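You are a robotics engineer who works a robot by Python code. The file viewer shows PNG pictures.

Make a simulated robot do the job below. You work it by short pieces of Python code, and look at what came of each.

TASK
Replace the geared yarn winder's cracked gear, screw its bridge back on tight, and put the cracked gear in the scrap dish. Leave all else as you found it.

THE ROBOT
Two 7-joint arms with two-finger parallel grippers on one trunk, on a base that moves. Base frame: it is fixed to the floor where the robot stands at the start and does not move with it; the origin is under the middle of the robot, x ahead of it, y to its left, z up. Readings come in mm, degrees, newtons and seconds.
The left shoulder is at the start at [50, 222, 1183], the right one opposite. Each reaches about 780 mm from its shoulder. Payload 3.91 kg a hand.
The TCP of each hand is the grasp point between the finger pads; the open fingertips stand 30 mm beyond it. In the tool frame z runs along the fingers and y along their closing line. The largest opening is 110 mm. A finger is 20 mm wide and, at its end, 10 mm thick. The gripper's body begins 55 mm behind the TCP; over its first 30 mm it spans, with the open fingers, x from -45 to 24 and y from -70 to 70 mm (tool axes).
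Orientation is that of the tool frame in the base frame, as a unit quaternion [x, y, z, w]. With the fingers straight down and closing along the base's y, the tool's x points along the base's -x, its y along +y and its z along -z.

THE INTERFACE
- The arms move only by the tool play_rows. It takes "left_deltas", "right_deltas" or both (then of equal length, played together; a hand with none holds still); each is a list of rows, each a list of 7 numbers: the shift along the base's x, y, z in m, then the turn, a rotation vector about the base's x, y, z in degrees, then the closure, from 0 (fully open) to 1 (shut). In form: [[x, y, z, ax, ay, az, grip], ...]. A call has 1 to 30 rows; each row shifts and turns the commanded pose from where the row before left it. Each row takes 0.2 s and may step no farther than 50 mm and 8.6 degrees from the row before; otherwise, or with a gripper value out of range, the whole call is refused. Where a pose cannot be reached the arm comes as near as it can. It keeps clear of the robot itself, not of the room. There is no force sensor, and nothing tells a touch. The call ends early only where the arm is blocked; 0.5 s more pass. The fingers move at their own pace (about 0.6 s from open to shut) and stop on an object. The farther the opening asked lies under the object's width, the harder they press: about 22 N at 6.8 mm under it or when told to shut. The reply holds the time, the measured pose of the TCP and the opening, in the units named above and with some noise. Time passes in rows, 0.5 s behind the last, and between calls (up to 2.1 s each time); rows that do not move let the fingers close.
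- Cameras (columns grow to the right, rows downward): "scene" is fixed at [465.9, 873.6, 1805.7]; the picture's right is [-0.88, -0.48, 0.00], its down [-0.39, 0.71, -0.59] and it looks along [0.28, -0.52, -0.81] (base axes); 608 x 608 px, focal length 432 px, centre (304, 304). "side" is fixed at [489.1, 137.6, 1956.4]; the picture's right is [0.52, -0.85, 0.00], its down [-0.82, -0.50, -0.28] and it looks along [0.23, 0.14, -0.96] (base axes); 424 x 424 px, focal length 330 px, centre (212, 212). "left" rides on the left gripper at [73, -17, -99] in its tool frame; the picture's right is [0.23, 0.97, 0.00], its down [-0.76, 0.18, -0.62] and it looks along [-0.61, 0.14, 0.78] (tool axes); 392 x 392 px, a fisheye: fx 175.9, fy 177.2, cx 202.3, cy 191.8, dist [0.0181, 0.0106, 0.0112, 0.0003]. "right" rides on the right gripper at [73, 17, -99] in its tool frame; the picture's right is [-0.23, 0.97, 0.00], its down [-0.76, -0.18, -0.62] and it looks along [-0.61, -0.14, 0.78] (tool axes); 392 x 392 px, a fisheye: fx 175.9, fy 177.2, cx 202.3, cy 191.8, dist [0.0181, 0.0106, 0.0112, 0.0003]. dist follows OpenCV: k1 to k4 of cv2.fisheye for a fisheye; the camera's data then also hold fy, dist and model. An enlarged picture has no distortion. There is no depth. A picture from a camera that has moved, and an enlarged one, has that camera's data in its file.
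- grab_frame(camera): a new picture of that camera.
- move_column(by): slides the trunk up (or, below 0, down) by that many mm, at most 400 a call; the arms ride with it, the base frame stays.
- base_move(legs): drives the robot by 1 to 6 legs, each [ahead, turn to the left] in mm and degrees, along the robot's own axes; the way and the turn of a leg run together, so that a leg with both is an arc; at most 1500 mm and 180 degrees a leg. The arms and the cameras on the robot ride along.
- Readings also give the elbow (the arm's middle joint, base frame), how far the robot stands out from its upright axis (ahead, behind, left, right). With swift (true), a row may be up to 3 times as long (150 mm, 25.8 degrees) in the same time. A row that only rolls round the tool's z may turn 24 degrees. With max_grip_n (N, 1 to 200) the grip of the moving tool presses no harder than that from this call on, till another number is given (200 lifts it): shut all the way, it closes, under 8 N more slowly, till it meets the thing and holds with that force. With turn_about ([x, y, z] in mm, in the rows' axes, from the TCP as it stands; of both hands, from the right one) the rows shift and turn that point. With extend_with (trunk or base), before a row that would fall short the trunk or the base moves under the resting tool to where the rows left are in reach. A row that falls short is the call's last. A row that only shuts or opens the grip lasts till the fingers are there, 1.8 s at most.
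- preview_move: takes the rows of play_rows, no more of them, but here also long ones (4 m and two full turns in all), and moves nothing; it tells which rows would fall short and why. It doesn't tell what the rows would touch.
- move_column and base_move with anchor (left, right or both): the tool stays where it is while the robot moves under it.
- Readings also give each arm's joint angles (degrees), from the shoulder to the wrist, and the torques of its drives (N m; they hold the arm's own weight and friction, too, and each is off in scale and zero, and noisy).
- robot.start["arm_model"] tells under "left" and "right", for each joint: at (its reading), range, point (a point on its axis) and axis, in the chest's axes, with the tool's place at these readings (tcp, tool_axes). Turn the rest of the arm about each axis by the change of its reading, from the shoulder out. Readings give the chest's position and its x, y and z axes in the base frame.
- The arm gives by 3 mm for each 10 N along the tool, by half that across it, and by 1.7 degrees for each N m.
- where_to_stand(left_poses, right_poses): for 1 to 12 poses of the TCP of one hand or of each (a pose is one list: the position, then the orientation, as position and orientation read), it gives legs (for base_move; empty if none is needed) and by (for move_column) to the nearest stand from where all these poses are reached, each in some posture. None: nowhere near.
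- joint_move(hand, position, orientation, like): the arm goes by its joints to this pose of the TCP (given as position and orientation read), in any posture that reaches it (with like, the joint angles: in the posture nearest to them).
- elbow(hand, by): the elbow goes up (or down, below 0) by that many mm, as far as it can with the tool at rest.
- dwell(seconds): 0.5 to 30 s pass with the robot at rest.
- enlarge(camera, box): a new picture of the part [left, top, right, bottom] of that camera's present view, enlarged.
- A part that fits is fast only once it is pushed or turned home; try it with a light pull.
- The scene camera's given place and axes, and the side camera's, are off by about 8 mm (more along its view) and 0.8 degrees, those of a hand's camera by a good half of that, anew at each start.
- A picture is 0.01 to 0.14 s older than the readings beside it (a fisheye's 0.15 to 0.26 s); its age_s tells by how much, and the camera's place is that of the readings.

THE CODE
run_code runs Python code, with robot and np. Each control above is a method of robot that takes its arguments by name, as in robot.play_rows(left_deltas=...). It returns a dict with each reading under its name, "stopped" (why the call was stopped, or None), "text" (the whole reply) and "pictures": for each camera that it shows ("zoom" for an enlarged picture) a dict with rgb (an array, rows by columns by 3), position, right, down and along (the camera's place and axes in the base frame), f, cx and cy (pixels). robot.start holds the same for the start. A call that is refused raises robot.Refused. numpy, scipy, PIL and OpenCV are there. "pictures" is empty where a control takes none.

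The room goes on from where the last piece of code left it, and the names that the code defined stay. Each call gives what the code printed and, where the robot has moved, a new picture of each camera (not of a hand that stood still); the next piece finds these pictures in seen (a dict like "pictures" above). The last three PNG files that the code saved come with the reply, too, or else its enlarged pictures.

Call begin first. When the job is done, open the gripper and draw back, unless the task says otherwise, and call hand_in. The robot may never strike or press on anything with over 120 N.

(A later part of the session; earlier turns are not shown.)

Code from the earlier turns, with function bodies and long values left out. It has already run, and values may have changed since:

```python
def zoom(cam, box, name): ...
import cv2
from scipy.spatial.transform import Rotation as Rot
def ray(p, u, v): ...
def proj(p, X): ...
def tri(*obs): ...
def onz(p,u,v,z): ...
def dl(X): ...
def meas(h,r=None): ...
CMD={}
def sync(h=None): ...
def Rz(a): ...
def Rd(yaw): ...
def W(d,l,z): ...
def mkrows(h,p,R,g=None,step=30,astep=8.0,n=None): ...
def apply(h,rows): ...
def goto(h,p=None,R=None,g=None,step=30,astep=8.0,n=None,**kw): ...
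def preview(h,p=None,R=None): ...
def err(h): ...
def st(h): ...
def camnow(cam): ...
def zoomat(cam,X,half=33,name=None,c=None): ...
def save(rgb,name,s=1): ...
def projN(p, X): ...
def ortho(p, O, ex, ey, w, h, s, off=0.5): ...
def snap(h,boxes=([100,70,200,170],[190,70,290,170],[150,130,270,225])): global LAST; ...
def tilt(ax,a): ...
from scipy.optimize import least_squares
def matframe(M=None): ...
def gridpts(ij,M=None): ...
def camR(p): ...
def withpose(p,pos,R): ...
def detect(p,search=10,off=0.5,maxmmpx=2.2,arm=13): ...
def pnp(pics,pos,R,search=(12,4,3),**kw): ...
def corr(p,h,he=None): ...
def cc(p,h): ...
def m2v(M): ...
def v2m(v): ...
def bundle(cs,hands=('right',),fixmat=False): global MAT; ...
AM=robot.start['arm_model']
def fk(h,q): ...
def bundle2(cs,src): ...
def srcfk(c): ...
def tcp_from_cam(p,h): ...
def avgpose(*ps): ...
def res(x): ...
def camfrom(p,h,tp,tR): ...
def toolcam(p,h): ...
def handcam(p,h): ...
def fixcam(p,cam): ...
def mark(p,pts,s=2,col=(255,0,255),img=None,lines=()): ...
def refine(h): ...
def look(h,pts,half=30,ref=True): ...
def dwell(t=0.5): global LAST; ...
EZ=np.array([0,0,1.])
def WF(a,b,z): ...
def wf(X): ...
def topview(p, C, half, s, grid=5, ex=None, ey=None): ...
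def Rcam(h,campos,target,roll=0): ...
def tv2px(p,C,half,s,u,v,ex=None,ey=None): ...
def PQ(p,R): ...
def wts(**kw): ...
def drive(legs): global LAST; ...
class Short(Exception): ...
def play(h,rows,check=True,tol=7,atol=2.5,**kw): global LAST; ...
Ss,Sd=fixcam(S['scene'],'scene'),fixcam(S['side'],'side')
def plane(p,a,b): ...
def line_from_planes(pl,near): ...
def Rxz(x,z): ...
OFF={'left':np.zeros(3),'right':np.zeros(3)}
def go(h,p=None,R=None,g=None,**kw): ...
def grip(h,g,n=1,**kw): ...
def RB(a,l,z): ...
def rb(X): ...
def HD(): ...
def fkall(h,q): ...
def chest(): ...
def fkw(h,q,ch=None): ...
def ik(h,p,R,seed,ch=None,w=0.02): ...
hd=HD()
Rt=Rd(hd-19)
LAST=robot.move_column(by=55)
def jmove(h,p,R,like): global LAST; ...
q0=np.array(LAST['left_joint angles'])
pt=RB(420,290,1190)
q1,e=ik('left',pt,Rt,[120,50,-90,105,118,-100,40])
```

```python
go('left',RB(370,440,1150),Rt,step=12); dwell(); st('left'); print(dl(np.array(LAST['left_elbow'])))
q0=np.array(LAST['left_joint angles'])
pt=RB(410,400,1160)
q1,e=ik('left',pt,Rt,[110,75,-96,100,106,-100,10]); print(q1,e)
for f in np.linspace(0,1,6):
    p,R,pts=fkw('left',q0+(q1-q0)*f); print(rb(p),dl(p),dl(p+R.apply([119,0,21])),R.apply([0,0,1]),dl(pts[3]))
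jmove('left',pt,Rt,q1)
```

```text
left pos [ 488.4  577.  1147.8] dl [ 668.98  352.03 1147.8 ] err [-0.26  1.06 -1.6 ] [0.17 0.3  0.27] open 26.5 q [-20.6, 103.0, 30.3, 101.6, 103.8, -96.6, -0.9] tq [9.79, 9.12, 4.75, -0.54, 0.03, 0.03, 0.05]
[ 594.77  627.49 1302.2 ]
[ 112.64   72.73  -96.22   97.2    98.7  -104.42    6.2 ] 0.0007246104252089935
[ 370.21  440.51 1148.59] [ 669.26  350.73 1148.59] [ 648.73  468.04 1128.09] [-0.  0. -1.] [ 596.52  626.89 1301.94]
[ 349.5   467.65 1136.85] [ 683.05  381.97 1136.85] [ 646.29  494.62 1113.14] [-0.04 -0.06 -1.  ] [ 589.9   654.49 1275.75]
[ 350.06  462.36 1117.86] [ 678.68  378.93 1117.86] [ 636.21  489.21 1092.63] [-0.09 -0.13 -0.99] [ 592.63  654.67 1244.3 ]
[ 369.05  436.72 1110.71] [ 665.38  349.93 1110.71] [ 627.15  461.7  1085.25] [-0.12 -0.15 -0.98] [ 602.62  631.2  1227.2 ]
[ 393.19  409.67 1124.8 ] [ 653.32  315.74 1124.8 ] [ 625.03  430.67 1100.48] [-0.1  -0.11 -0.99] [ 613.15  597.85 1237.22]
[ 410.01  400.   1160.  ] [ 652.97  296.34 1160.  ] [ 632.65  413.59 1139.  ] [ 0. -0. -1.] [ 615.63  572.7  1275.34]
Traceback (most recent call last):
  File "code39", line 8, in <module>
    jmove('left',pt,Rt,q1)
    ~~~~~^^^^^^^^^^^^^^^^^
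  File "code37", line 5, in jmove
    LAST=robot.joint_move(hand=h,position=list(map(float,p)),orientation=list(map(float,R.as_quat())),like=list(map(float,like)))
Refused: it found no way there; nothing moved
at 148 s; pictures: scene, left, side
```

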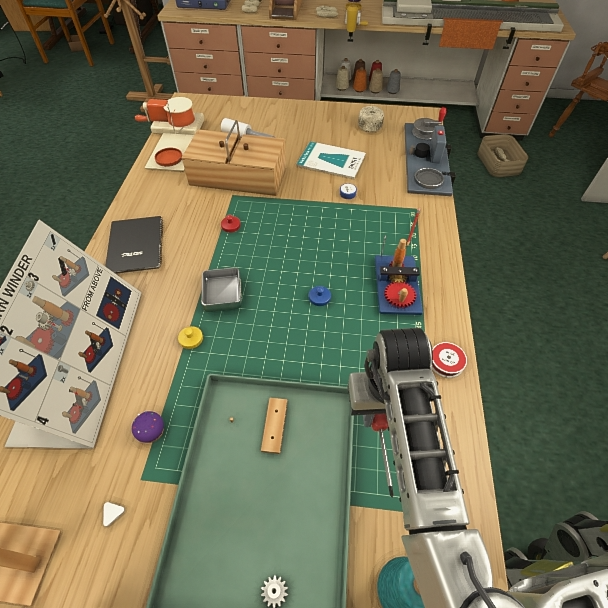

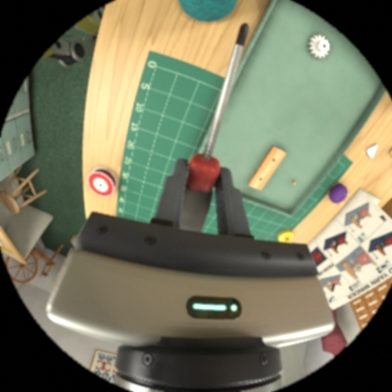

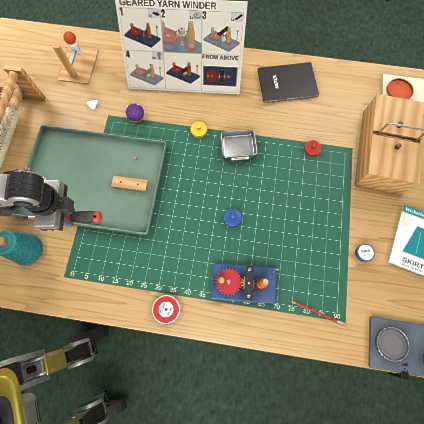

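```python
go('left',RB(315,440,1130),Rt,step=10); dwell(); st('left'); print(rb(np.array(LAST['left_elbow'])))
by=LAST['chest position'][2]-8-LAST['left_elbow'][2]
LAST=robot.elbow(hand='left',by=float(by)); dwell(); st('left'); print(rb(np.array(LAST['left_elbow'])))
```

```text
left pos [ 446.4  610.4 1129.3] dl [ 642.55  398.73 1129.3 ] err [ 0.38 -0.18 -0.1 ] [0.17 0.3  0.27] open 26.5 q [-11.3, 83.2, 32.8, 113.5, 92.4, -112.5, 2.5] tq [6.8, 10.28, 4.42, 0.46, 0.06, 0.04, 0.03]
[  61.02  518.83 1211.  ]
left pos [ 446.4  610.1 1128.3] dl [ 642.44  398.45 1128.3 ] err [ 0.38 -0.48 -1.1 ] [0.17 0.3  0.27] open 26.5 q [-27.7, 84.8, 46.8, 113.7, 93.6, -109.5, 2.3] tq [7.74, 8.49, 4.27, 0.04, 0.06, 0.04, 0.07]
[  49.79  520.9  1219.4 ]
at 152 s; pictures: scene, left, side
```

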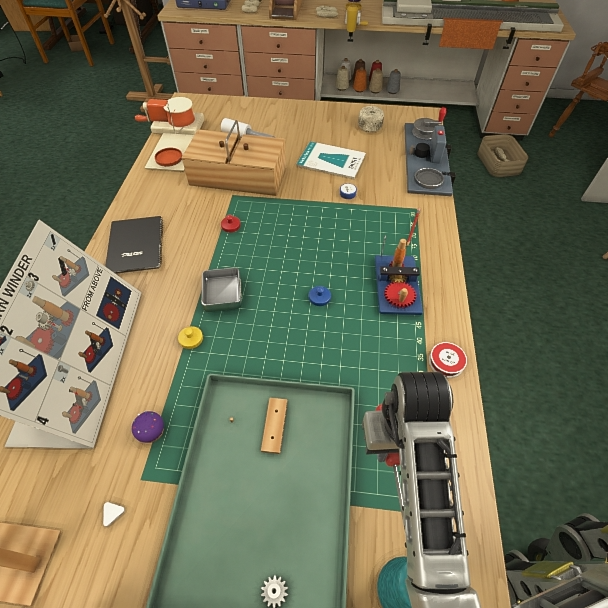

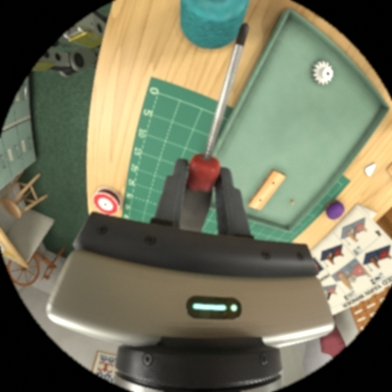

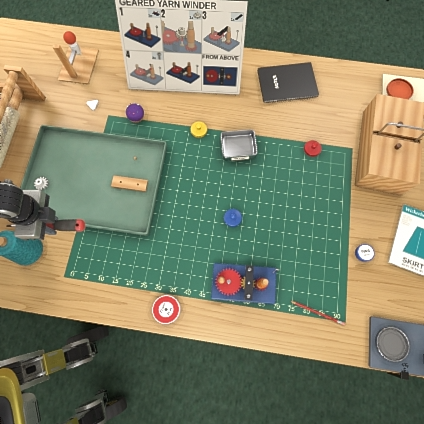

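```python
for i,(a,l,z) in enumerate([(335,420,1115),(360,385,1105),(390,330,1100),(410,250,1100)]):
    go('left',RB(a,l,z),Rt,step=7); st('left'); el=np.array(LAST['left_elbow']); print(rb(el))
    if el[2]<1195:
        LAST=robot.elbow(hand='left',by=float(1215-el[2])); st('left'); print(' ->',rb(np.array(LAST['left_elbow'])))
dwell()
a=fixcam(zoom('side',[0,215,70,285],'a.png'),'side')
```

```text
left pos [ 448.5  583.2 1114.8] dl [ 634.31  372.72 1114.8 ] err [0.7  1.36 0.4 ] [0.27 0.24 0.27] open 26.5 q [-30.1, 90.5, 42.5, 113.8, 95.5, -101.5, 5.8] tq [7.57, 8.44, 4.33, -0.18, 0.06, 0.08, 0.0]
[  68.79  520.38 1242.7 ]
left pos [ 445.1  539.9 1104. ] dl [ 614.94  333.85 1104.  ] err [ 0.03  1.09 -0.4 ] [0.27 0.24 0.27] open 26.5 q [-34.2, 101.2, 40.3, 113.0, 100.8, -91.9, 11.1] tq [9.68, 7.0, 4.68, -0.58, 0.07, 0.09, -0.02]
[ 104.2   510.79 1282.1 ]
left pos [ 432.9  478.  1098. ] dl [ 580.44  281.03 1098.  ] err [ 0.51  0.28 -1.4 ] [0.37 0.19 0.27] open 26.5 q [-43.3, 113.7, 44.5, 112.2, 105.5, -82.8, 18.9] tq [12.29, 5.03, 4.58, -0.95, 0.05, 0.09, 0.0]
[ 152.07  488.28 1319.9 ]
left pos [ 397.5  403.4 1098. ] dl [ 519.67  225.12 1098.  ] err [ 0.13  0.43 -1.4 ] [0.37 0.19 0.17] open 26.5 q [-50.0, 128.2, 49.9, 111.1, 110.2, -76.2, 29.4] tq [13.72, 3.29, 4.53, -1.41, 0.09, 0.11, -0.01]
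[ 210.2   448.44 1352.3 ]
at 160 s; pictures: scene, left, side, a.png
```

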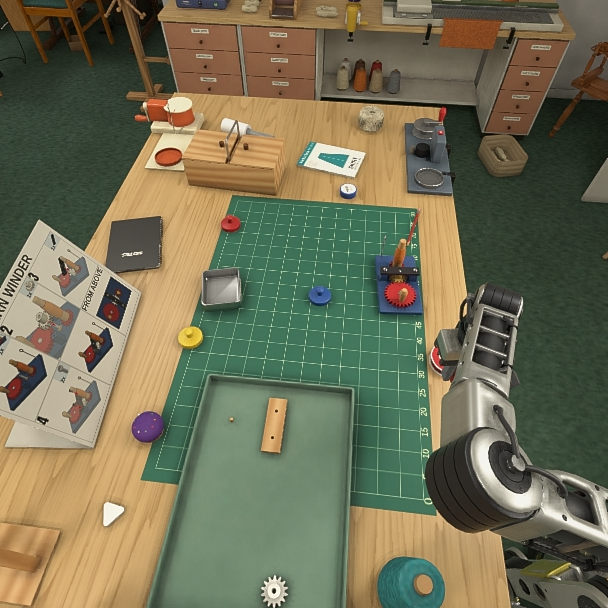

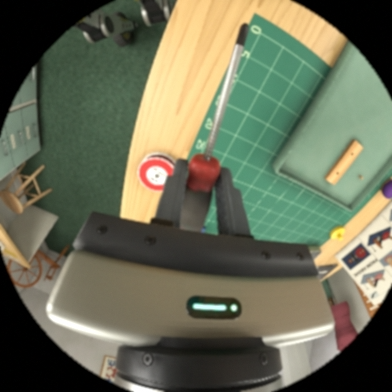

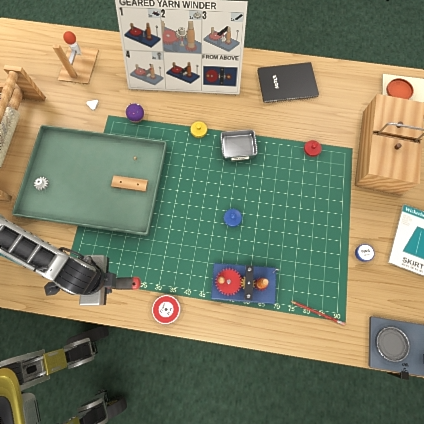

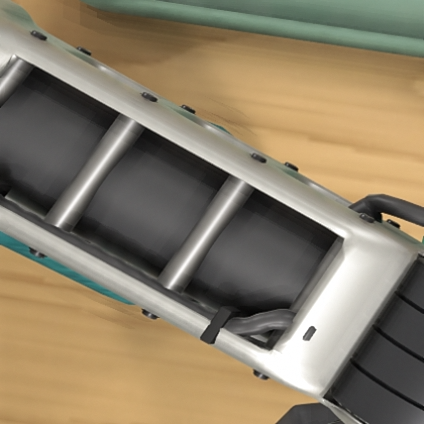

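```python
go('right',RB(334,-260,1226),step=20)
go('left',RB(410,100,1130),Rt,step=12); st('left')
r=drive([[0,45]]); OFF={'left':np.zeros(3),'right':np.zeros(3)}
hd=HD()
def hv(a): return np.array([np.cos(np.radians(a)),np.sin(np.radians(a)),0])
AXH=RB(430,-30,1130)
for ap in (-40,-55,-70):
    Rh=Rxz([0,0,-1],hv(hd+ap)); print(ap,preview('left',AXH-hv(hd+ap)*21,Rh))
print(dl(AXH)); st('left')
```

```text
Traceback (most recent call last):
  File "code42", line 3, in <module>
    go('left',RB(410,100,1130),Rt,step=12); st('left')
    ~~^^^^^^^^^^^^^^^^^^^^^^^^^^^^^^^^^^^^
  File "code33", line 11, in go
    return goto(h,None if p is None else np.array(p)-OFF[h],R,g,**kw)
  File "code11", line 38, in goto
    return play(h,mkrows(h,p,R,g,step,astep,n),**kw)
  File "code30", line 12, in play
    if 'every row is in reach' not in t: raise Short('preview: '+t)
                                         ^^^^^^^^^^^^^^^^^^^^^^^^^^
Short: preview: left hand would fall short: row 13 (row 13: joint 1, 2 at its end (1 is at the shoulder); short by 5.0 mm and 0.0 degrees; another posture of the arm reaches the last pose; with extend_with the robot looks for a place from which the rows are in reach)
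at 161 s; pictures: scene, right, side
```

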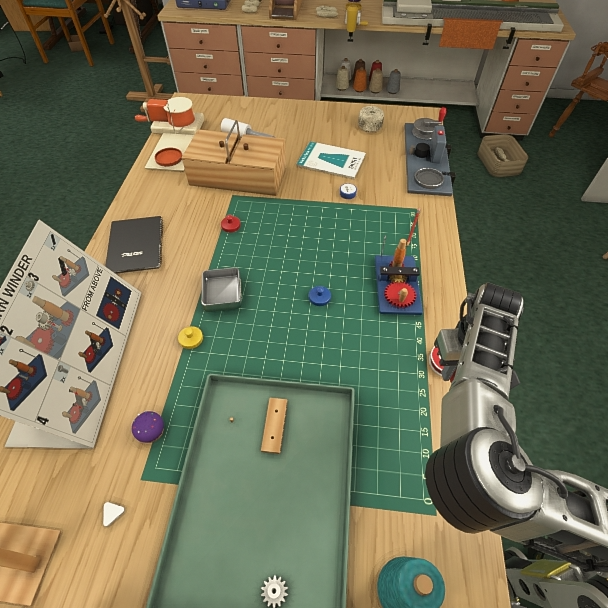

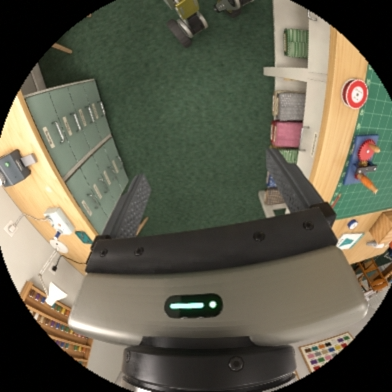

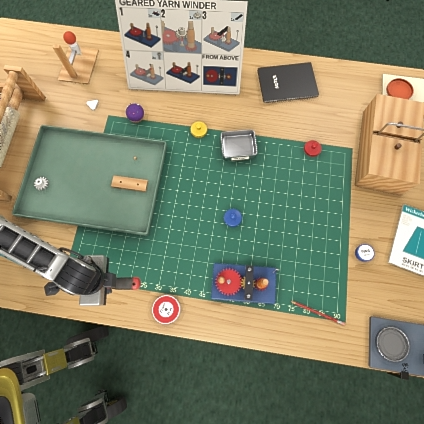

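```python
Rt2=Rd(hd-60)
go('left',RB(380,440,1095),Rt2,step=12); st('left'); print(rb(np.array(LAST['left_elbow'])))
go('left',RB(345,470,1090),Rt2,step=10); st('left'); print(rb(np.array(LAST['left_elbow'])))
go('left',RB(310,470,1090),Rt2,step=10); st('left'); print(rb(np.array(LAST['left_elbow'])))
if LAST['left_joint angles'][1]>95:
    by=LAST['chest position'][2]-0-LAST['left_elbow'][2]
    LAST=robot.elbow(hand='left',by=float(by)); dwell(); st('left'); print(rb(np.array(LAST['left_elbow'])))
```

```text
left pos [ 495.5  571.2 1094.5] dl [ 673.39  343.99 1094.5 ] err [-0.52  1.88  0.1 ] [-0.01 -0.16  0.41] open 26.5 q [-38.7, 99.2, 42.3, 102.4, 97.6, -91.5, -41.1] tq [9.73, 8.31, 5.02, -0.01, 0.04, 0.1, 0.08]
[  98.53  512.37 1272.8 ]
left pos [ 486.7  617.9 1088.8] dl [ 682.73  390.59 1088.8 ] err [-1.03  3.31 -0.6 ] [-0.01 -0.16  0.41] open 26.5 q [-33.7, 87.6, 43.6, 105.5, 90.6, -99.8, -45.6] tq [7.32, 9.26, 4.64, 0.07, 0.1, 0.05, 0.08]
[  61.5   521.41 1224.7 ]
left pos [ 461.3  638.9 1088.6] dl [ 667.05  419.57 1088.6 ] err [ 0.61  2.11 -0.8 ] [-0.01 -0.16  0.41] open 26.5 q [-36.9, 79.2, 51.9, 111.7, 87.0, -106.5, -46.0] tq [6.37, 8.94, 4.36, 0.56, 0.1, 0.01, 0.07]
[  33.96  516.9  1198.  ]
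at 168 s; pictures: scene, left, side
```

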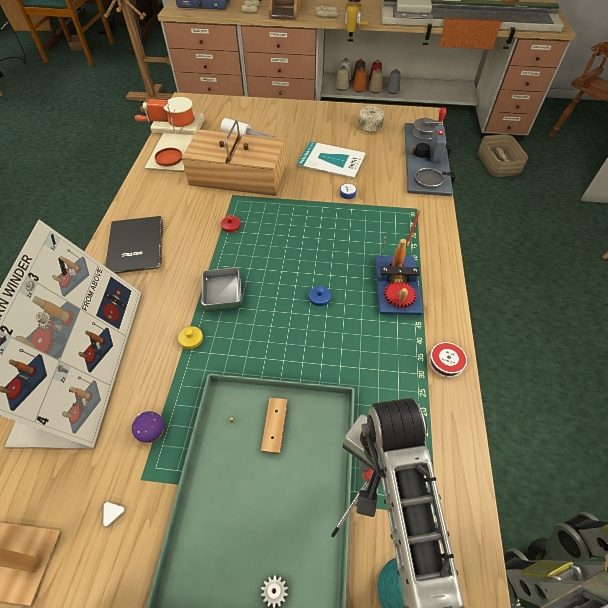

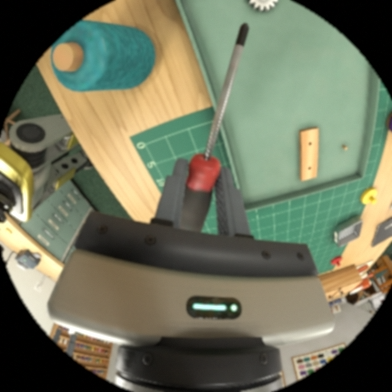

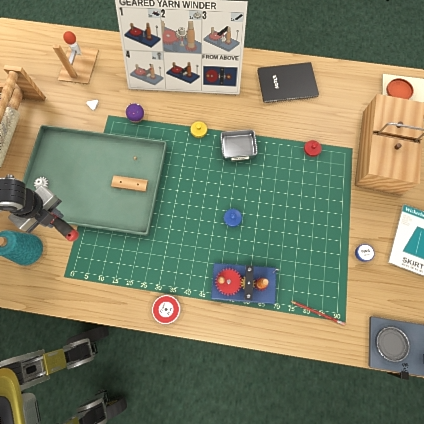

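```python
dwell(); c=handcam(camnow('left'),'left')
Xc,e=tri((c,68,57),(Ss,423,583)); print('cone top',dl(Xc),rb(Xc),e)
zmin=max(Xc[2]+110,1175); print(zmin)
def elbow_to(h,z):
    global LAST
    LAST=robot.elbow(hand=h,by=float(z-LAST[h+'_elbow'][2]))
for a,l in [(325,465),(340,460),(355,455),(370,445),(385,430),(400,410),(410,380)]:
    go('left',RB(a,l,1092),Rt2,step=8)
    if LAST['left_elbow'][2]>zmin+12: elbow_to('left',zmin)
    print(LAST['left_joint angles'],rb(np.array(LAST['left_elbow'])),err('left'))
```

```text
cone top [ 587.74  563.95 1040.19] [ 144.65  472.24 1040.19] [0.81, 0.81]
1175
[-11.4, 77.9, 29.6, 109.9, 84.4, -110.6, -45.1] [  58.76  510.53 1182.7 ] (array([-1.07,  1.96, -0.5 ]), array([ 0.07, -0.09,  0.41]))
[5.1, 76.8, 13.9, 107.5, 82.5, -112.0, -44.9] [  72.52  513.61 1178.5 ] (array([-1.44,  2.31, -1.2 ]), array([0.09, 0.07, 0.08]))
[19.2, 75.4, 0.1, 105.1, 81.0, -112.5, -44.1] [  92.68  509.91 1173.4 ] (array([-0.41,  0.86, -1.  ]), array([0.09, 0.07, 0.08]))
[28.6, 74.5, -9.9, 104.2, 80.8, -112.0, -42.3] [ 108.79  509.75 1175.8 ] (array([-1.02,  1.78, -0.9 ]), array([ 0.16, -0.01,  0.08]))
[39.0, 72.3, -19.9, 102.9, 80.3, -112.7, -40.1] [ 127.83  502.06 1174.  ] (array([ 1.12,  3.19, -0.7 ]), array([0.09, 0.07, 0.08]))
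[47.4, 69.9, -29.3, 102.5, 80.3, -112.0, -36.7] [ 141.4   499.18 1177.2 ] (array([0.12, 1.87, 0.3 ]), array([0.09, 0.07, 0.08]))
[54.6, 67.4, -37.5, 103.2, 81.0, -111.4, -31.8] [ 161.91  493.32 1183.5 ] (array([ 1.12,  4.04, -0.3 ]), array([0.09, 0.07, 0.08]))
at 178 s; pictures: scene, left, side
```

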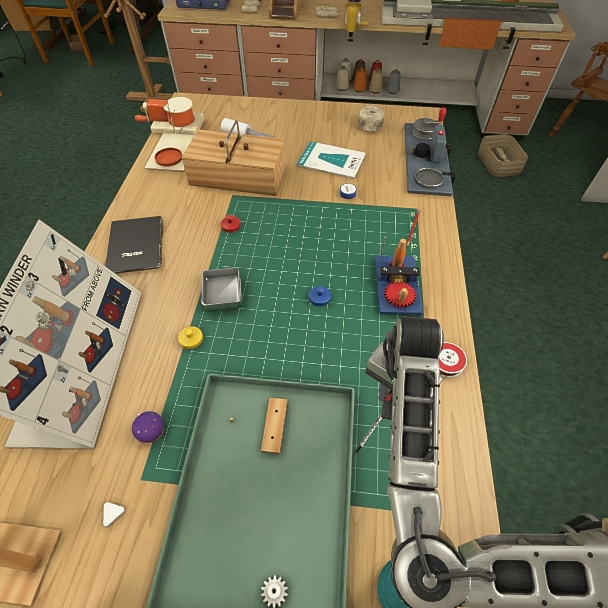

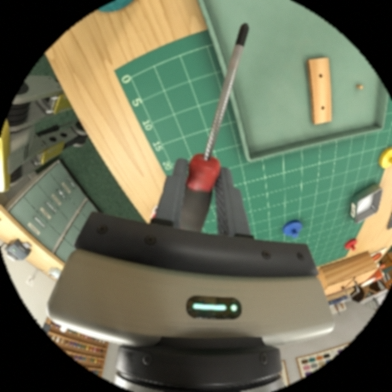

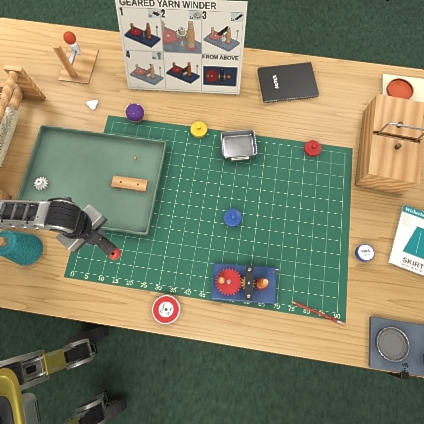

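```python
go('left',RB(420,260,1100),Rt2,step=12); elbow_to('left',1290); st('left')
go('left',RB(410,70,1140),Rd(hd-75),step=15); st('left')
r=drive([[0,45]]); OFF={'left':np.zeros(3),'right':np.zeros(3)}
hd=HD()
def hv(a): return np.array([np.cos(np.radians(a)),np.sin(np.radians(a)),0])
AXH=RB(440,-30,1130)
for ap in (-40,-55,-70):
    Rh=Rxz([0,0,-1],hv(hd+ap)); print(ap,preview('left',AXH-hv(hd+ap)*21,Rh))
print(dl(AXH)); st('left')
```

```text
left pos [ 411.4  408.2 1099.6] dl [ 534.36  224.36 1099.6 ] err [-1.54  3.29  0.2 ] [0.09 0.07 0.08] open 26.5 q [109.4, 58.5, -104.6, 109.0, 100.2, -88.8, -10.8] tq [14.02, -1.09, 4.93, -0.09, 0.01, -0.1, 0.08]
left pos [ 283.5  265.8 1139.2] dl [ 362.43  140.24 1139.2 ] err [-1.09  2.29 -0.2 ] [0.1  0.06 0.18] open 26.5 q [110.4, 27.4, -97.4, 102.3, 108.1, -88.4, -1.4] tq [17.68, 0.19, 4.73, -1.02, -0.02, -0.11, 0.06]
stopped None [-75.3, 468.6, 6.3] [ 104.76  462.43 1237.  ] -15.632600179812927
-40 every row is in reach
-55 every row is in reach
-70 every row is in reach
[ 520.5   315.23 1130.  ]
left pos [ 319.9  583.  1139.2] dl [ 515.    420.71 1139.2 ] err [0. 0. 0.] [0. 0. 0.] open 26.5 q [111.3, 27.3, -98.5, 102.3, 108.8, -87.6, -1.7] tq [17.15, 0.72, 4.71, -0.98, 0.05, 0.03, 0.03]
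at 190 s; pictures: scene, right, left, side
```

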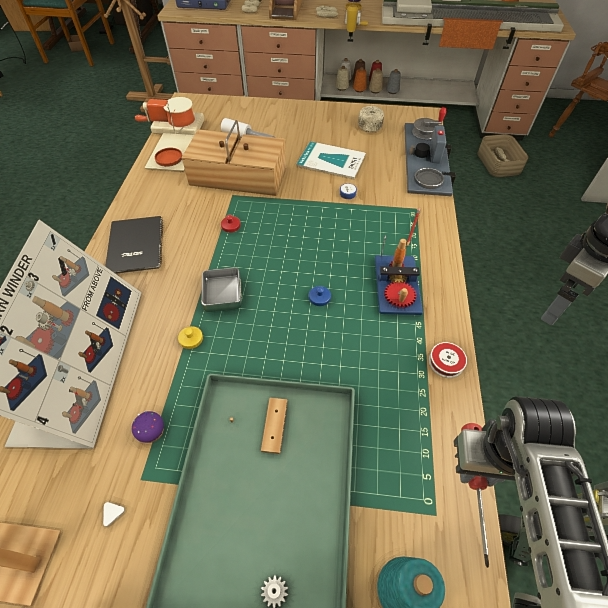

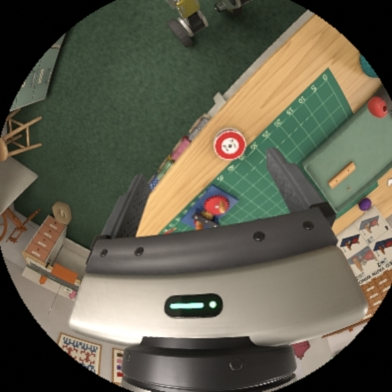

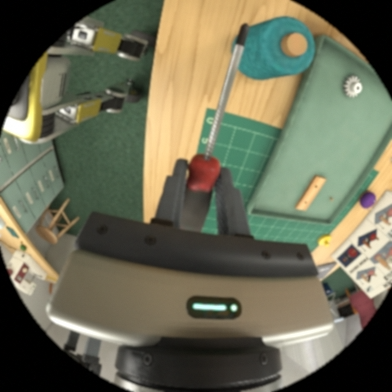

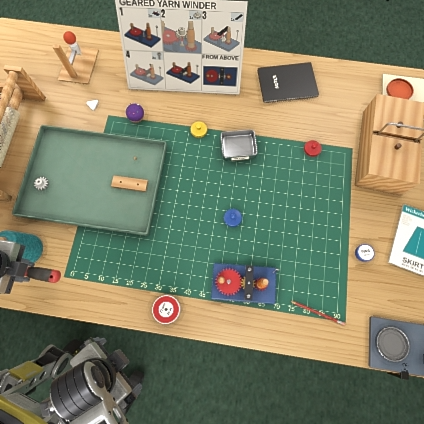

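```python
AP=hd-55; Rh=Rxz([0,0,-1],hv(AP))
go('left',AXH-hv(AP)*21,Rh,step=10,astep=5); dwell(); st('left'); print(dl(np.array(LAST['left_elbow'])))
# right hand: tool -x toward the left hand, camera on the far side from it
Rr=Rd(AP+180)
print(Rr.apply([1,0,0]),hv(AP))
st('right')
print(preview('right',AXH+hv(AP)*90+EZ*80,Rr))
print(preview('right',AXH+hv(AP)*90+EZ*80,Rd(AP)))
```

```text
left pos [ 350.8  505.2 1128.3] dl [ 514.51  337.   1128.3 ] err [ 0.17  2.19 -1.7 ] [-0.26  0.21 -0.35] open 26.5 q [44.6, 42.6, -63.9, 126.0, 3.3, -20.8, 54.5] tq [13.79, 1.82, 4.22, 3.06, -0.15, 0.95, 0.01]
[ 424.73  798.43 1077.9 ]
[ 0.66 -0.75  0.  ] [ 0.66 -0.75  0.  ]
right pos [ 284.1  248.  1225.5] dl [ 356.32  123.52 1225.5 ] err [0. 0. 0.] [0. 0. 0.] open 110.0 q [129.1, 63.3, -98.5, 117.4, -61.9, 105.4, -101.2] tq [7.6, -3.93, 5.33, -1.19, 0.09, 0.11, 0.14]
right hand would fall short: row 10, 11, 12, 13, 14, 15, 16, 17, 18 (row 10: joint 6, 7 at its end (1 is at the shoulder); short by 5.0 mm and 4.0 degrees; another posture of the arm reaches the last pose; with extend_with the robot looks for a place from which the rows are in reach)
every row is in reach
at 194 s; pictures: scene, left, side
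```

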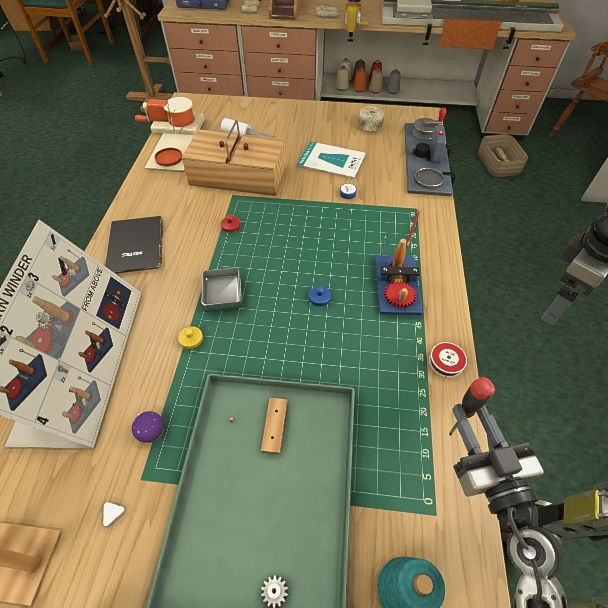

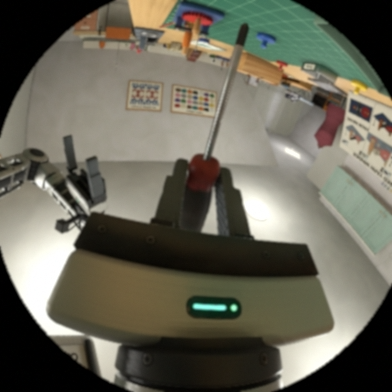

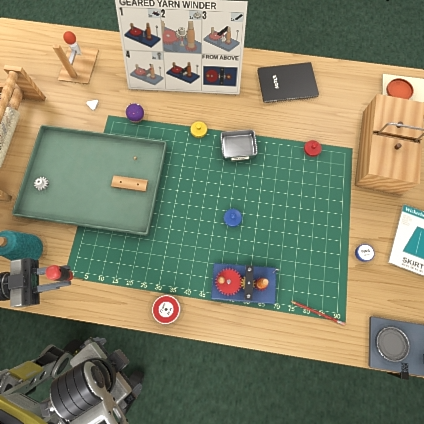

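```python
Rr=Rd(AP+90)
lp,lR=meas('left'); kn=lp+lR.apply([0,0,21]); ad=lR.apply([1,0,0]); print(kn,ad)
top=kn-ad*135
print(preview('right',top+hv(AP)*120,Rr))
go('right',top+hv(AP)*120,Rr,g=1-64/110,step=20); go('right',top,Rr,step=15); dwell(); st('right')
cs=fixcam(camnow('scene'),'scene'); cd=fixcam(camnow('side'),'side')
a=fixcam(zoomat('scene',kn,75,c=cs),'scene'); b=fixcam(zoomat('side',kn,45,c=cd),'side')
Zr,t=look('right',[kn-ad*40],[50],ref=False)
ln=[[kn-ad*86,kn+ad*119]]; pts=[kn-ad*86,kn+ad*17,kn+ad*119]
save(np.hstack([mark(a,pts,1.29,lines=ln)[:784,:784],mark(Zr[0],pts,2,lines=ln)]),'a.png'); save(mark(b,pts,2,lines=ln),'b.png')
```

```text
[ 364.59  489.36 1128.32] [-0. -0. -1.]
every row is in reach
right pos [ 365.1  489.6 1263.9] dl [ 521.92  317.18 1263.9 ] err [ 0.02 -0.38  0.58] [-0.36 -0.01  0.34] open 64.2 q [118.6, 13.3, -89.7, 75.1, -64.5, 103.6, -150.3] tq [12.04, 1.06, 5.62, -1.27, 0.05, 0.05, 0.19]
at 200 s; pictures: scene, right, left, side, a.png, b.png
```

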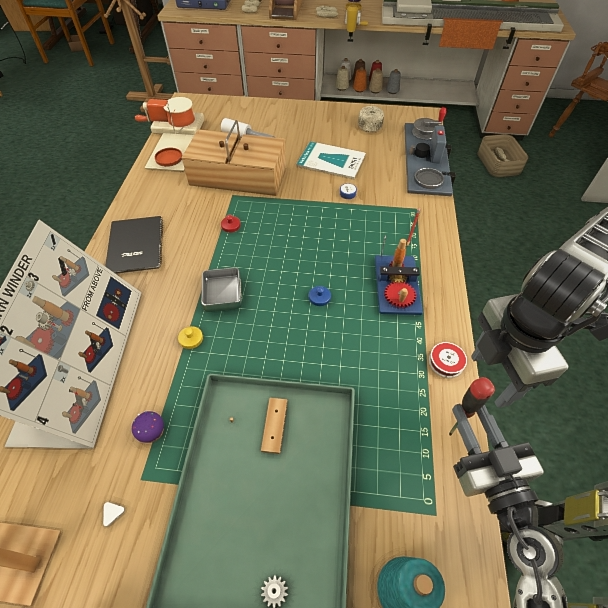

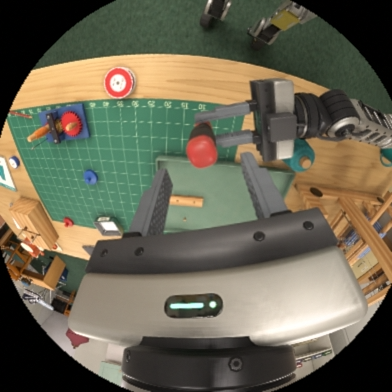

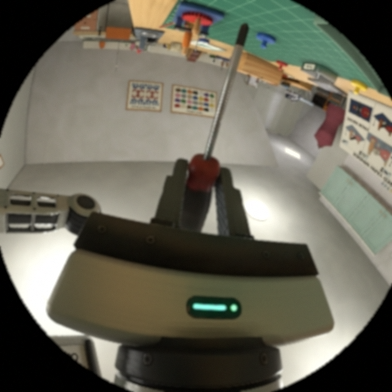

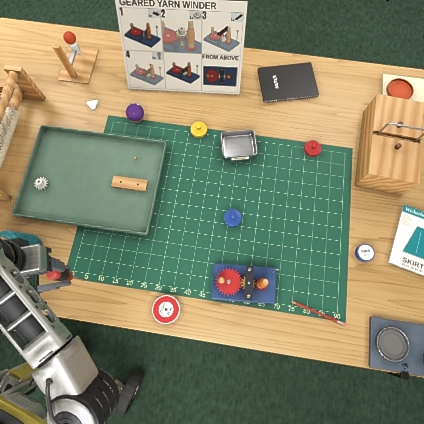

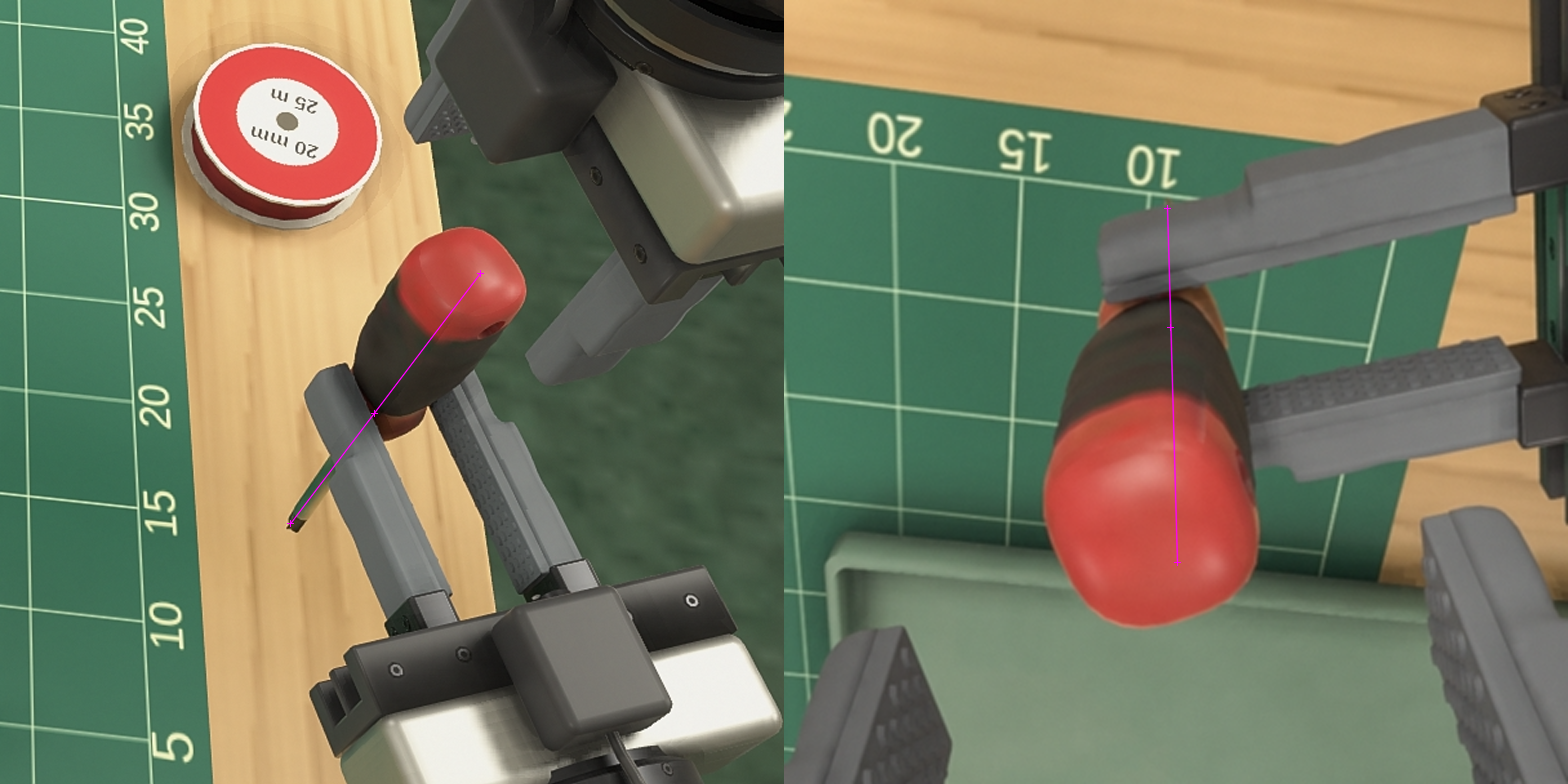

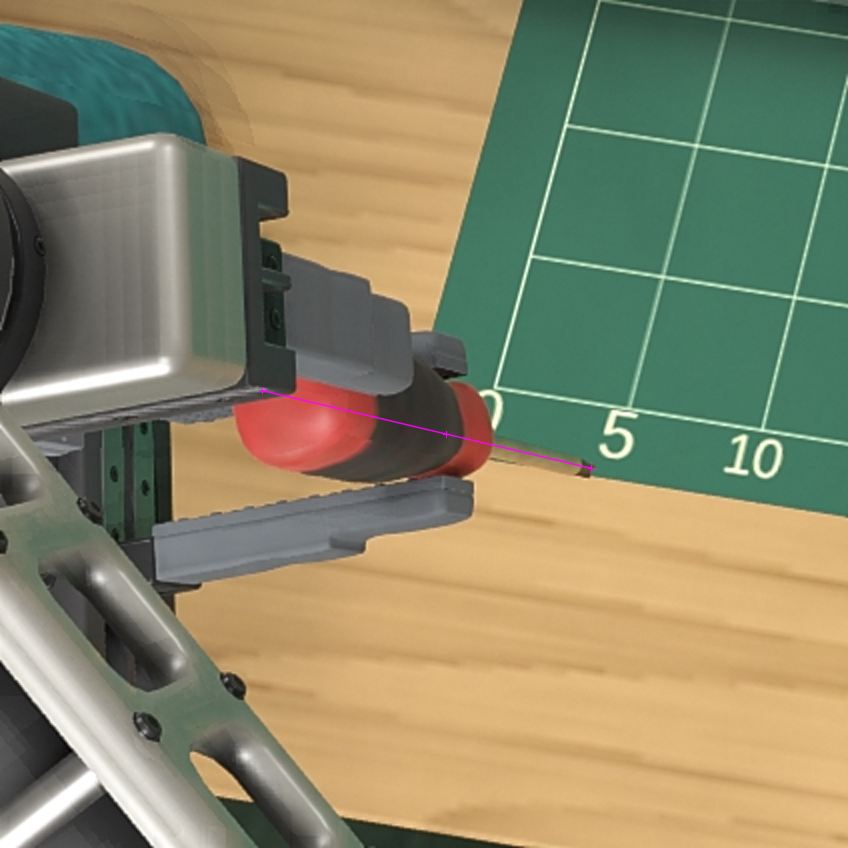

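```python
tipg=kn+ad*119
a2=fixcam(zoomat('scene',kn+ad*85,25,c=cs),'scene'); b2=fixcam(zoomat('side',kn+ad*85,18,c=cd),'side')
Zl,t=look('left',[tipg,kn+ad*30],[22,30],ref=False)
def grid_img(p,s,step=50):
    im=mark(p,[],s); ov=im.copy()
    for k in range(0,im.shape[0],step):
        cv2.line(ov,(k,0),(k,im.shape[0]),(0,255,255),1); cv2.line(ov,(0,k),(im.shape[1],k),(0,255,255),1)
    return cv2.addWeighted(ov,0.15,im,0.85,0)
def panel(ps,size=600,cols=2,pts=(),lines=(),name='a.png'):
    ims=[mark(p,pts,size/p['rgb'].shape[0],lines=lines)[:size,:size] for p in ps]
    while len(ims)%cols: ims.append(np.zeros_like(ims[0]))
    save(np.vstack([np.hstack(ims[i:i+cols]) for i in range(0,len(ims),cols)]),name)
    global PAN; PAN=(ps,size,cols)
def pk(x,y,pan=None):
    ps,size,cols=pan or PAN; p=ps[int(y//size)*cols+int(x//size)]; s=size/p['rgb'].shape[0]
    return (p,(x%size)/s,(y%size)/s)
panel([a2,b2,Zl[0],Zl[1]])
```

```text
at 200 s; pictures: a.png
```

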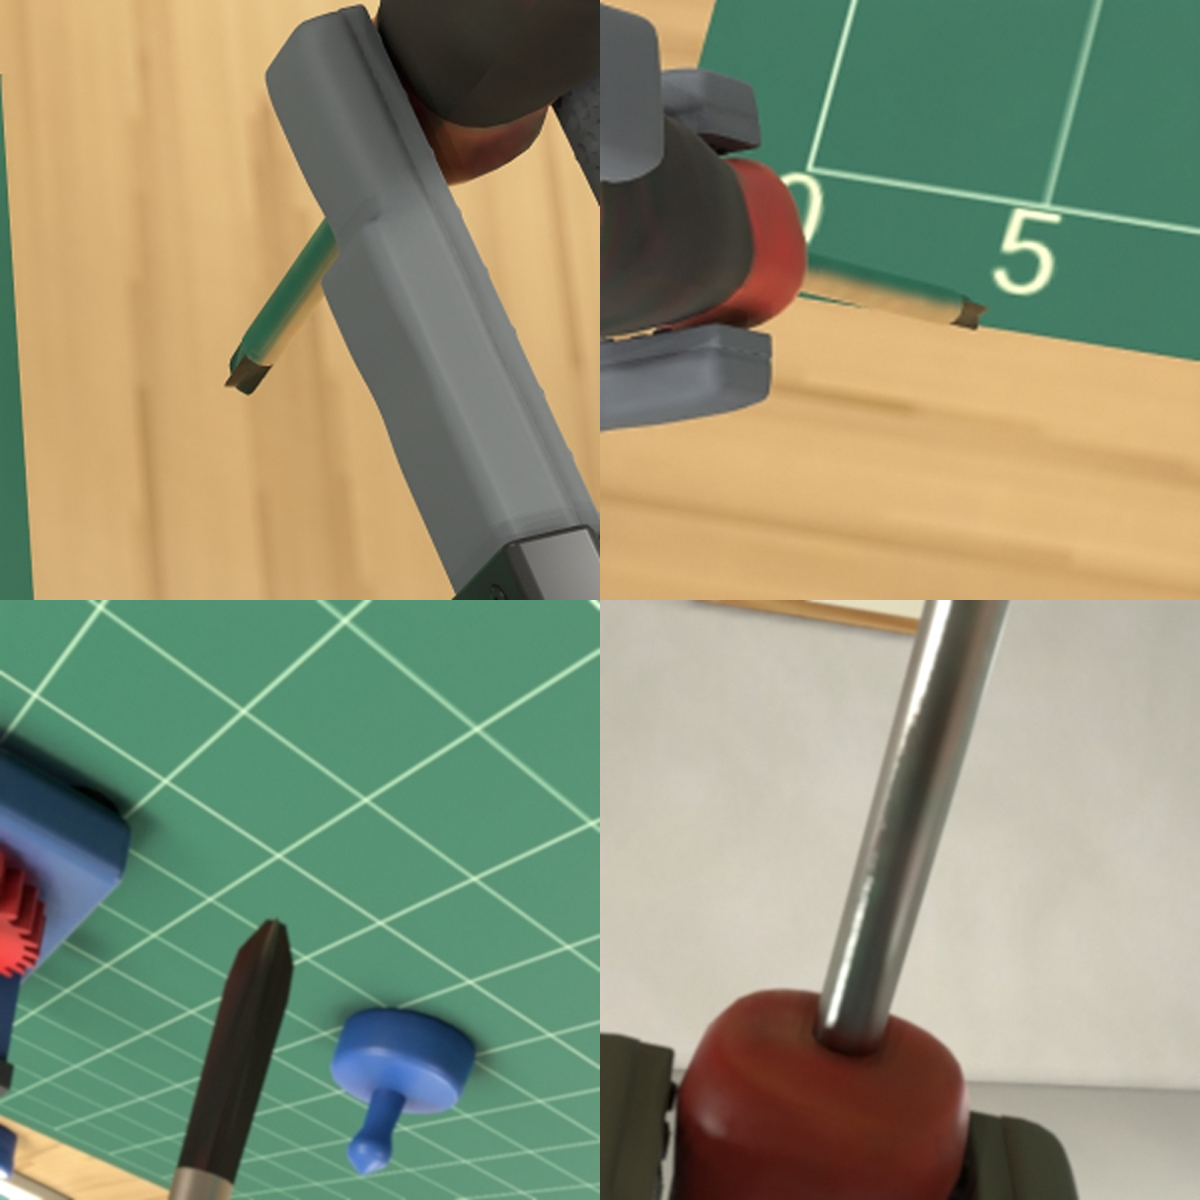

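```python
def inl(X): return lR.inv().apply(X-lp)
Xb,e=tri(pk(253,354),pk(958,309),pk(203,1173)); print('black start',inl(Xb),e)
Xe,e=tri((a,469/1.29,277/1.29),(Zr[0],(1152-784)/2,527/2)); print('butt-ish',inl(Xe),e)
# points seen by the left camera, on the plane y=0 of its tool
def ontool(obs,lp,lR,ax=1,val=0):
    o,dd=ray(*obs); o=lR.inv().apply(o-lp); dd=lR.inv().apply(dd); return o+dd*(val-o[ax])/dd[ax]
print(ontool(pk(274,920),lp,lR),ontool(pk(203,1173),lp,lR),ontool(pk(849,1035),lp,lR))
pl=[plane(a2,pk(253,354)[1:],pk(322,250)[1:]),plane(Zl[0],pk(274,920)[1:],pk(199,1195)[1:]),plane(Zl[1],pk(852,1020)[1:],pk(965,602)[1:]),plane(Zr[0],((1152-784)/2,527/2),((1161-784)/2,315/2))]
X,dd,e=line_from_planes(pl,kn); dd*=np.sign(dd@ad); print(inl(X),lR.inv().apply(dd),e)
d2=(Xb-Xe)/np.linalg.norm(Xb-Xe); print(lR.inv().apply(d2), inl(Xe+d2*((kn-Xe)@d2)))
```

```text
black start [105.72  -0.2   21.26] [1.94, 1.31, 1.43]
butt-ish [-76.33  -1.43  24.32] [0.09, 0.09]
[121.42   0.    25.4 ] [105.26   0.    26.21] [16.39  0.   26.01]
[ 0.06  0.12 23.77] [ 1.   -0.01 -0.02] [0.22, 0.26, 0.45, -0.21]
[ 1.    0.01 -0.02] [ 0.04 -0.92 23.04]
at 200 s; pictures: none, as the robot has not moved
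```

```python
axl=np.array([1,0.0,-0.02]); axl/=np.linalg.norm(axl); dW=lR.apply(axl)
def onaxis(x): return lp+lR.apply(np.array([0,-0.4,23.5])+axl*x)
def Rzx(z,x):
    z=np.array(z,float); z/=np.linalg.norm(z); x=np.array(x,float); x=x-z*(z@x); x/=np.linalg.norm(x)
    return Rot.from_matrix(np.array([x,np.cross(z,x),z]).T)
Rr=Rzx(dW,-hv(AP+90+8))
go('right',onaxis(-130),Rr,g=1-52/110); go('right',onaxis(-48),Rr,step=10); dwell(); st('right'); st('left')
rp,rR=meas('right'); lp2,lR2=meas('left'); print(inl(rp), lR2.inv().apply(rp-lp2))
a=fixcam(zoomat('scene',onaxis(-30),40,c=cs),'scene'); b=fixcam(zoomat('side',onaxis(-30),30,c=cd),'side')
Zl,t=look('left',[onaxis(-10)],[40],ref=False); Zr,t=look('right',[onaxis(-30)],[55],ref=False)
panel([a,b,Zl[0],Zr[0]],lines=[[onaxis(-84),onaxis(122)]])
```

```text
right pos [ 366.3  487.5 1174.3] dl [ 522.25  314.78 1174.3 ] err [-0.43  0.79 -2.02] [-0.06 -0.21  0.05] open 52.4 q [110.3, 17.4, -93.2, 85.3, -70.0, 94.2, -154.8] tq [12.7, 0.8, 6.03, -0.84, 0.06, 0.09, 0.15]
left pos [ 350.8  505.3 1128.3] dl [ 514.54  337.09 1128.3 ] err [ 0.17  2.29 -1.7 ] [-0.19  0.17 -0.28] open 26.5 q [44.6, 42.6, -63.9, 126.0, 3.4, -20.8, 54.5] tq [13.03, 1.58, 4.38, 2.99, -0.18, 0.98, 0.05]
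[-45.97  -0.19  23.58] [-45.99  -0.23  23.62]
at 203 s; pictures: scene, right, side, a.png
```

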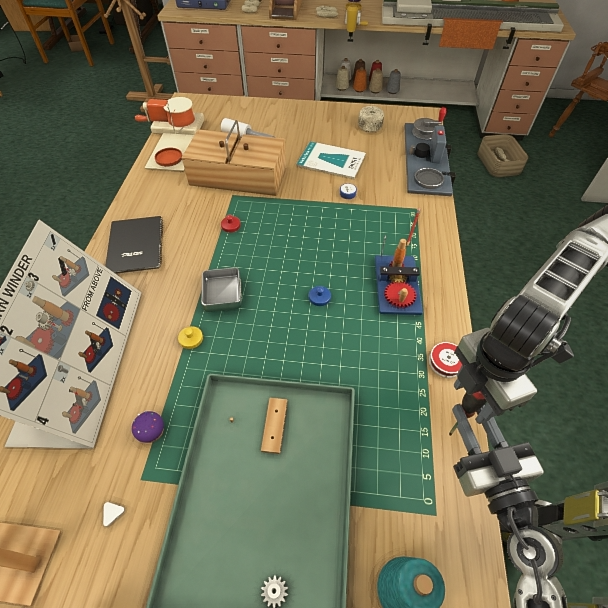

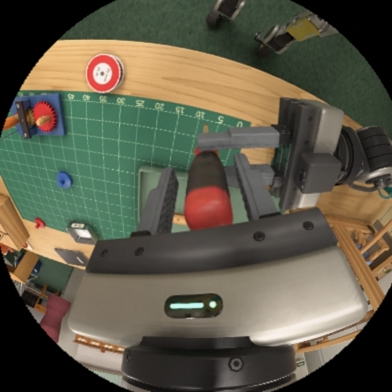

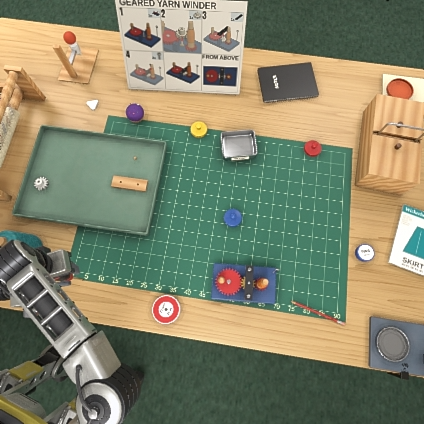

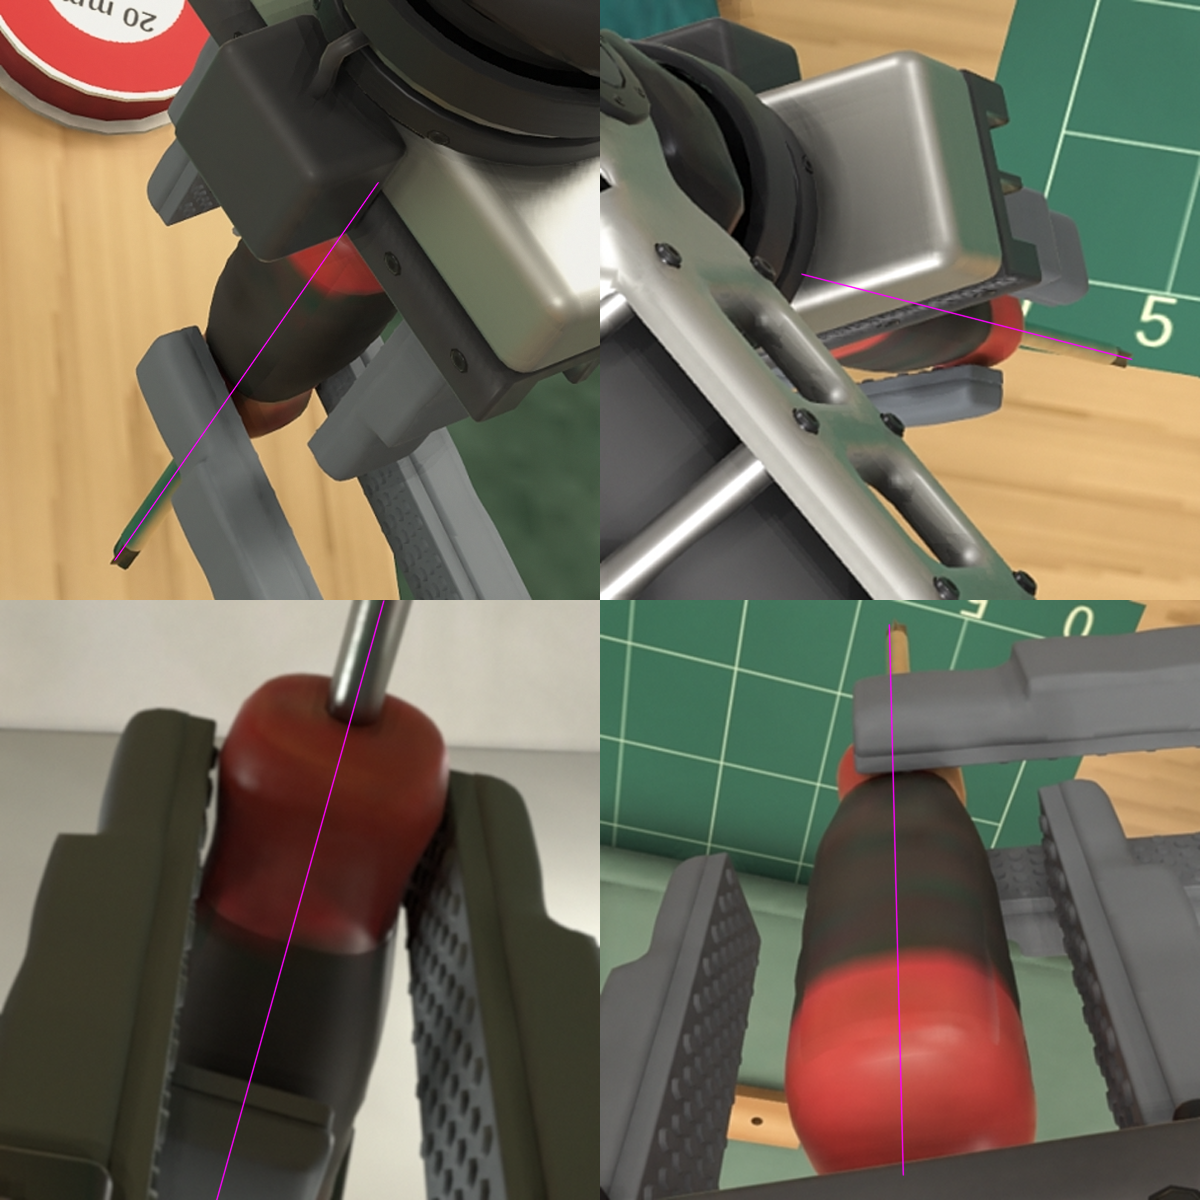

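```python
goto('right',CMD['right'][0]+EZ*1.5)
grip('right',1.0,2); dwell(); st('right'); st('left')
HAND=dict(l=(CMD['left'][0].copy(),CMD['left'][1]),r=(CMD['right'][0].copy(),CMD['right'][1]),lm=meas('left'),rm=meas('right'),chest=chest())
if 25<LAST['right_opening']<40:
    grip('left',1-60/110,2); dwell(); st('right')
    goto('left',CMD['left'][0]-hv(AP)*70,step=12); dwell(); st('left')
rp,rR=meas('right')
def intool(h,X,pose=None):
    p,R=pose or meas(h); return R.inv().apply(np.array(X)-p)
def fromtool(h,x,pose=None):
    p,R=pose or meas(h); return p+R.apply(x)
Zr,t=look('right',[fromtool('right',[0,0,20]),fromtool('right',[0,0,150])],[55,20],ref=False)
Zl,t=look('left',[fromtool('right',[0,0,165]),fromtool('right',[0,0,70])],[20,45],ref=False)
panel(Zr+Zl,lines=[[fromtool('right',[0,0,-36]),fromtool('right',[0,0,170])]])
```

```text
right pos [ 367.9  486.8 1177.1] dl [ 523.47  313.54 1177.1 ] err [ 1.17  0.09 -0.72] [-0.01 -0.06 -0.11] open 29.7 q [110.4, 17.2, -93.0, 85.1, -69.8, 94.4, -154.8] tq [12.58, 1.69, 5.63, -1.31, -0.39, 0.22, 0.17]
left pos [ 351.5  503.6 1128.7] dl [ 514.56  335.26 1128.7 ] err [ 0.87  0.59 -1.3 ] [-0.11  0.14 -0.35] open 26.5 q [44.8, 42.5, -64.0, 125.9, 3.5, -20.9, 54.5] tq [13.52, 1.15, 4.3, 3.43, -0.18, 1.14, 0.04]
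right pos [ 368.2  486.  1176.1] dl [ 523.45  312.68 1176.1 ] err [ 1.47 -0.71 -1.72] [-0.01 -0.06 -0.11] open 29.7 q [110.4, 17.3, -93.1, 85.1, -70.0, 94.4, -154.8] tq [12.58, 0.9, 6.53, -0.55, 0.1, 0.04, 0.19]
left pos [ 304.3  559.8 1130.4] dl [ 491.85  405.04 1130.4 ] err [-0.04  4.27  0.4 ] [ 0.2  -0.35 -0.35] open 59.2 q [34.5, 57.2, -56.2, 136.4, 1.5, -15.4, 57.0] tq [9.85, 2.92, 3.77, 2.9, -0.1, 0.76, 0.05]
at 209 s; pictures: scene, right, left, side, a.png
```

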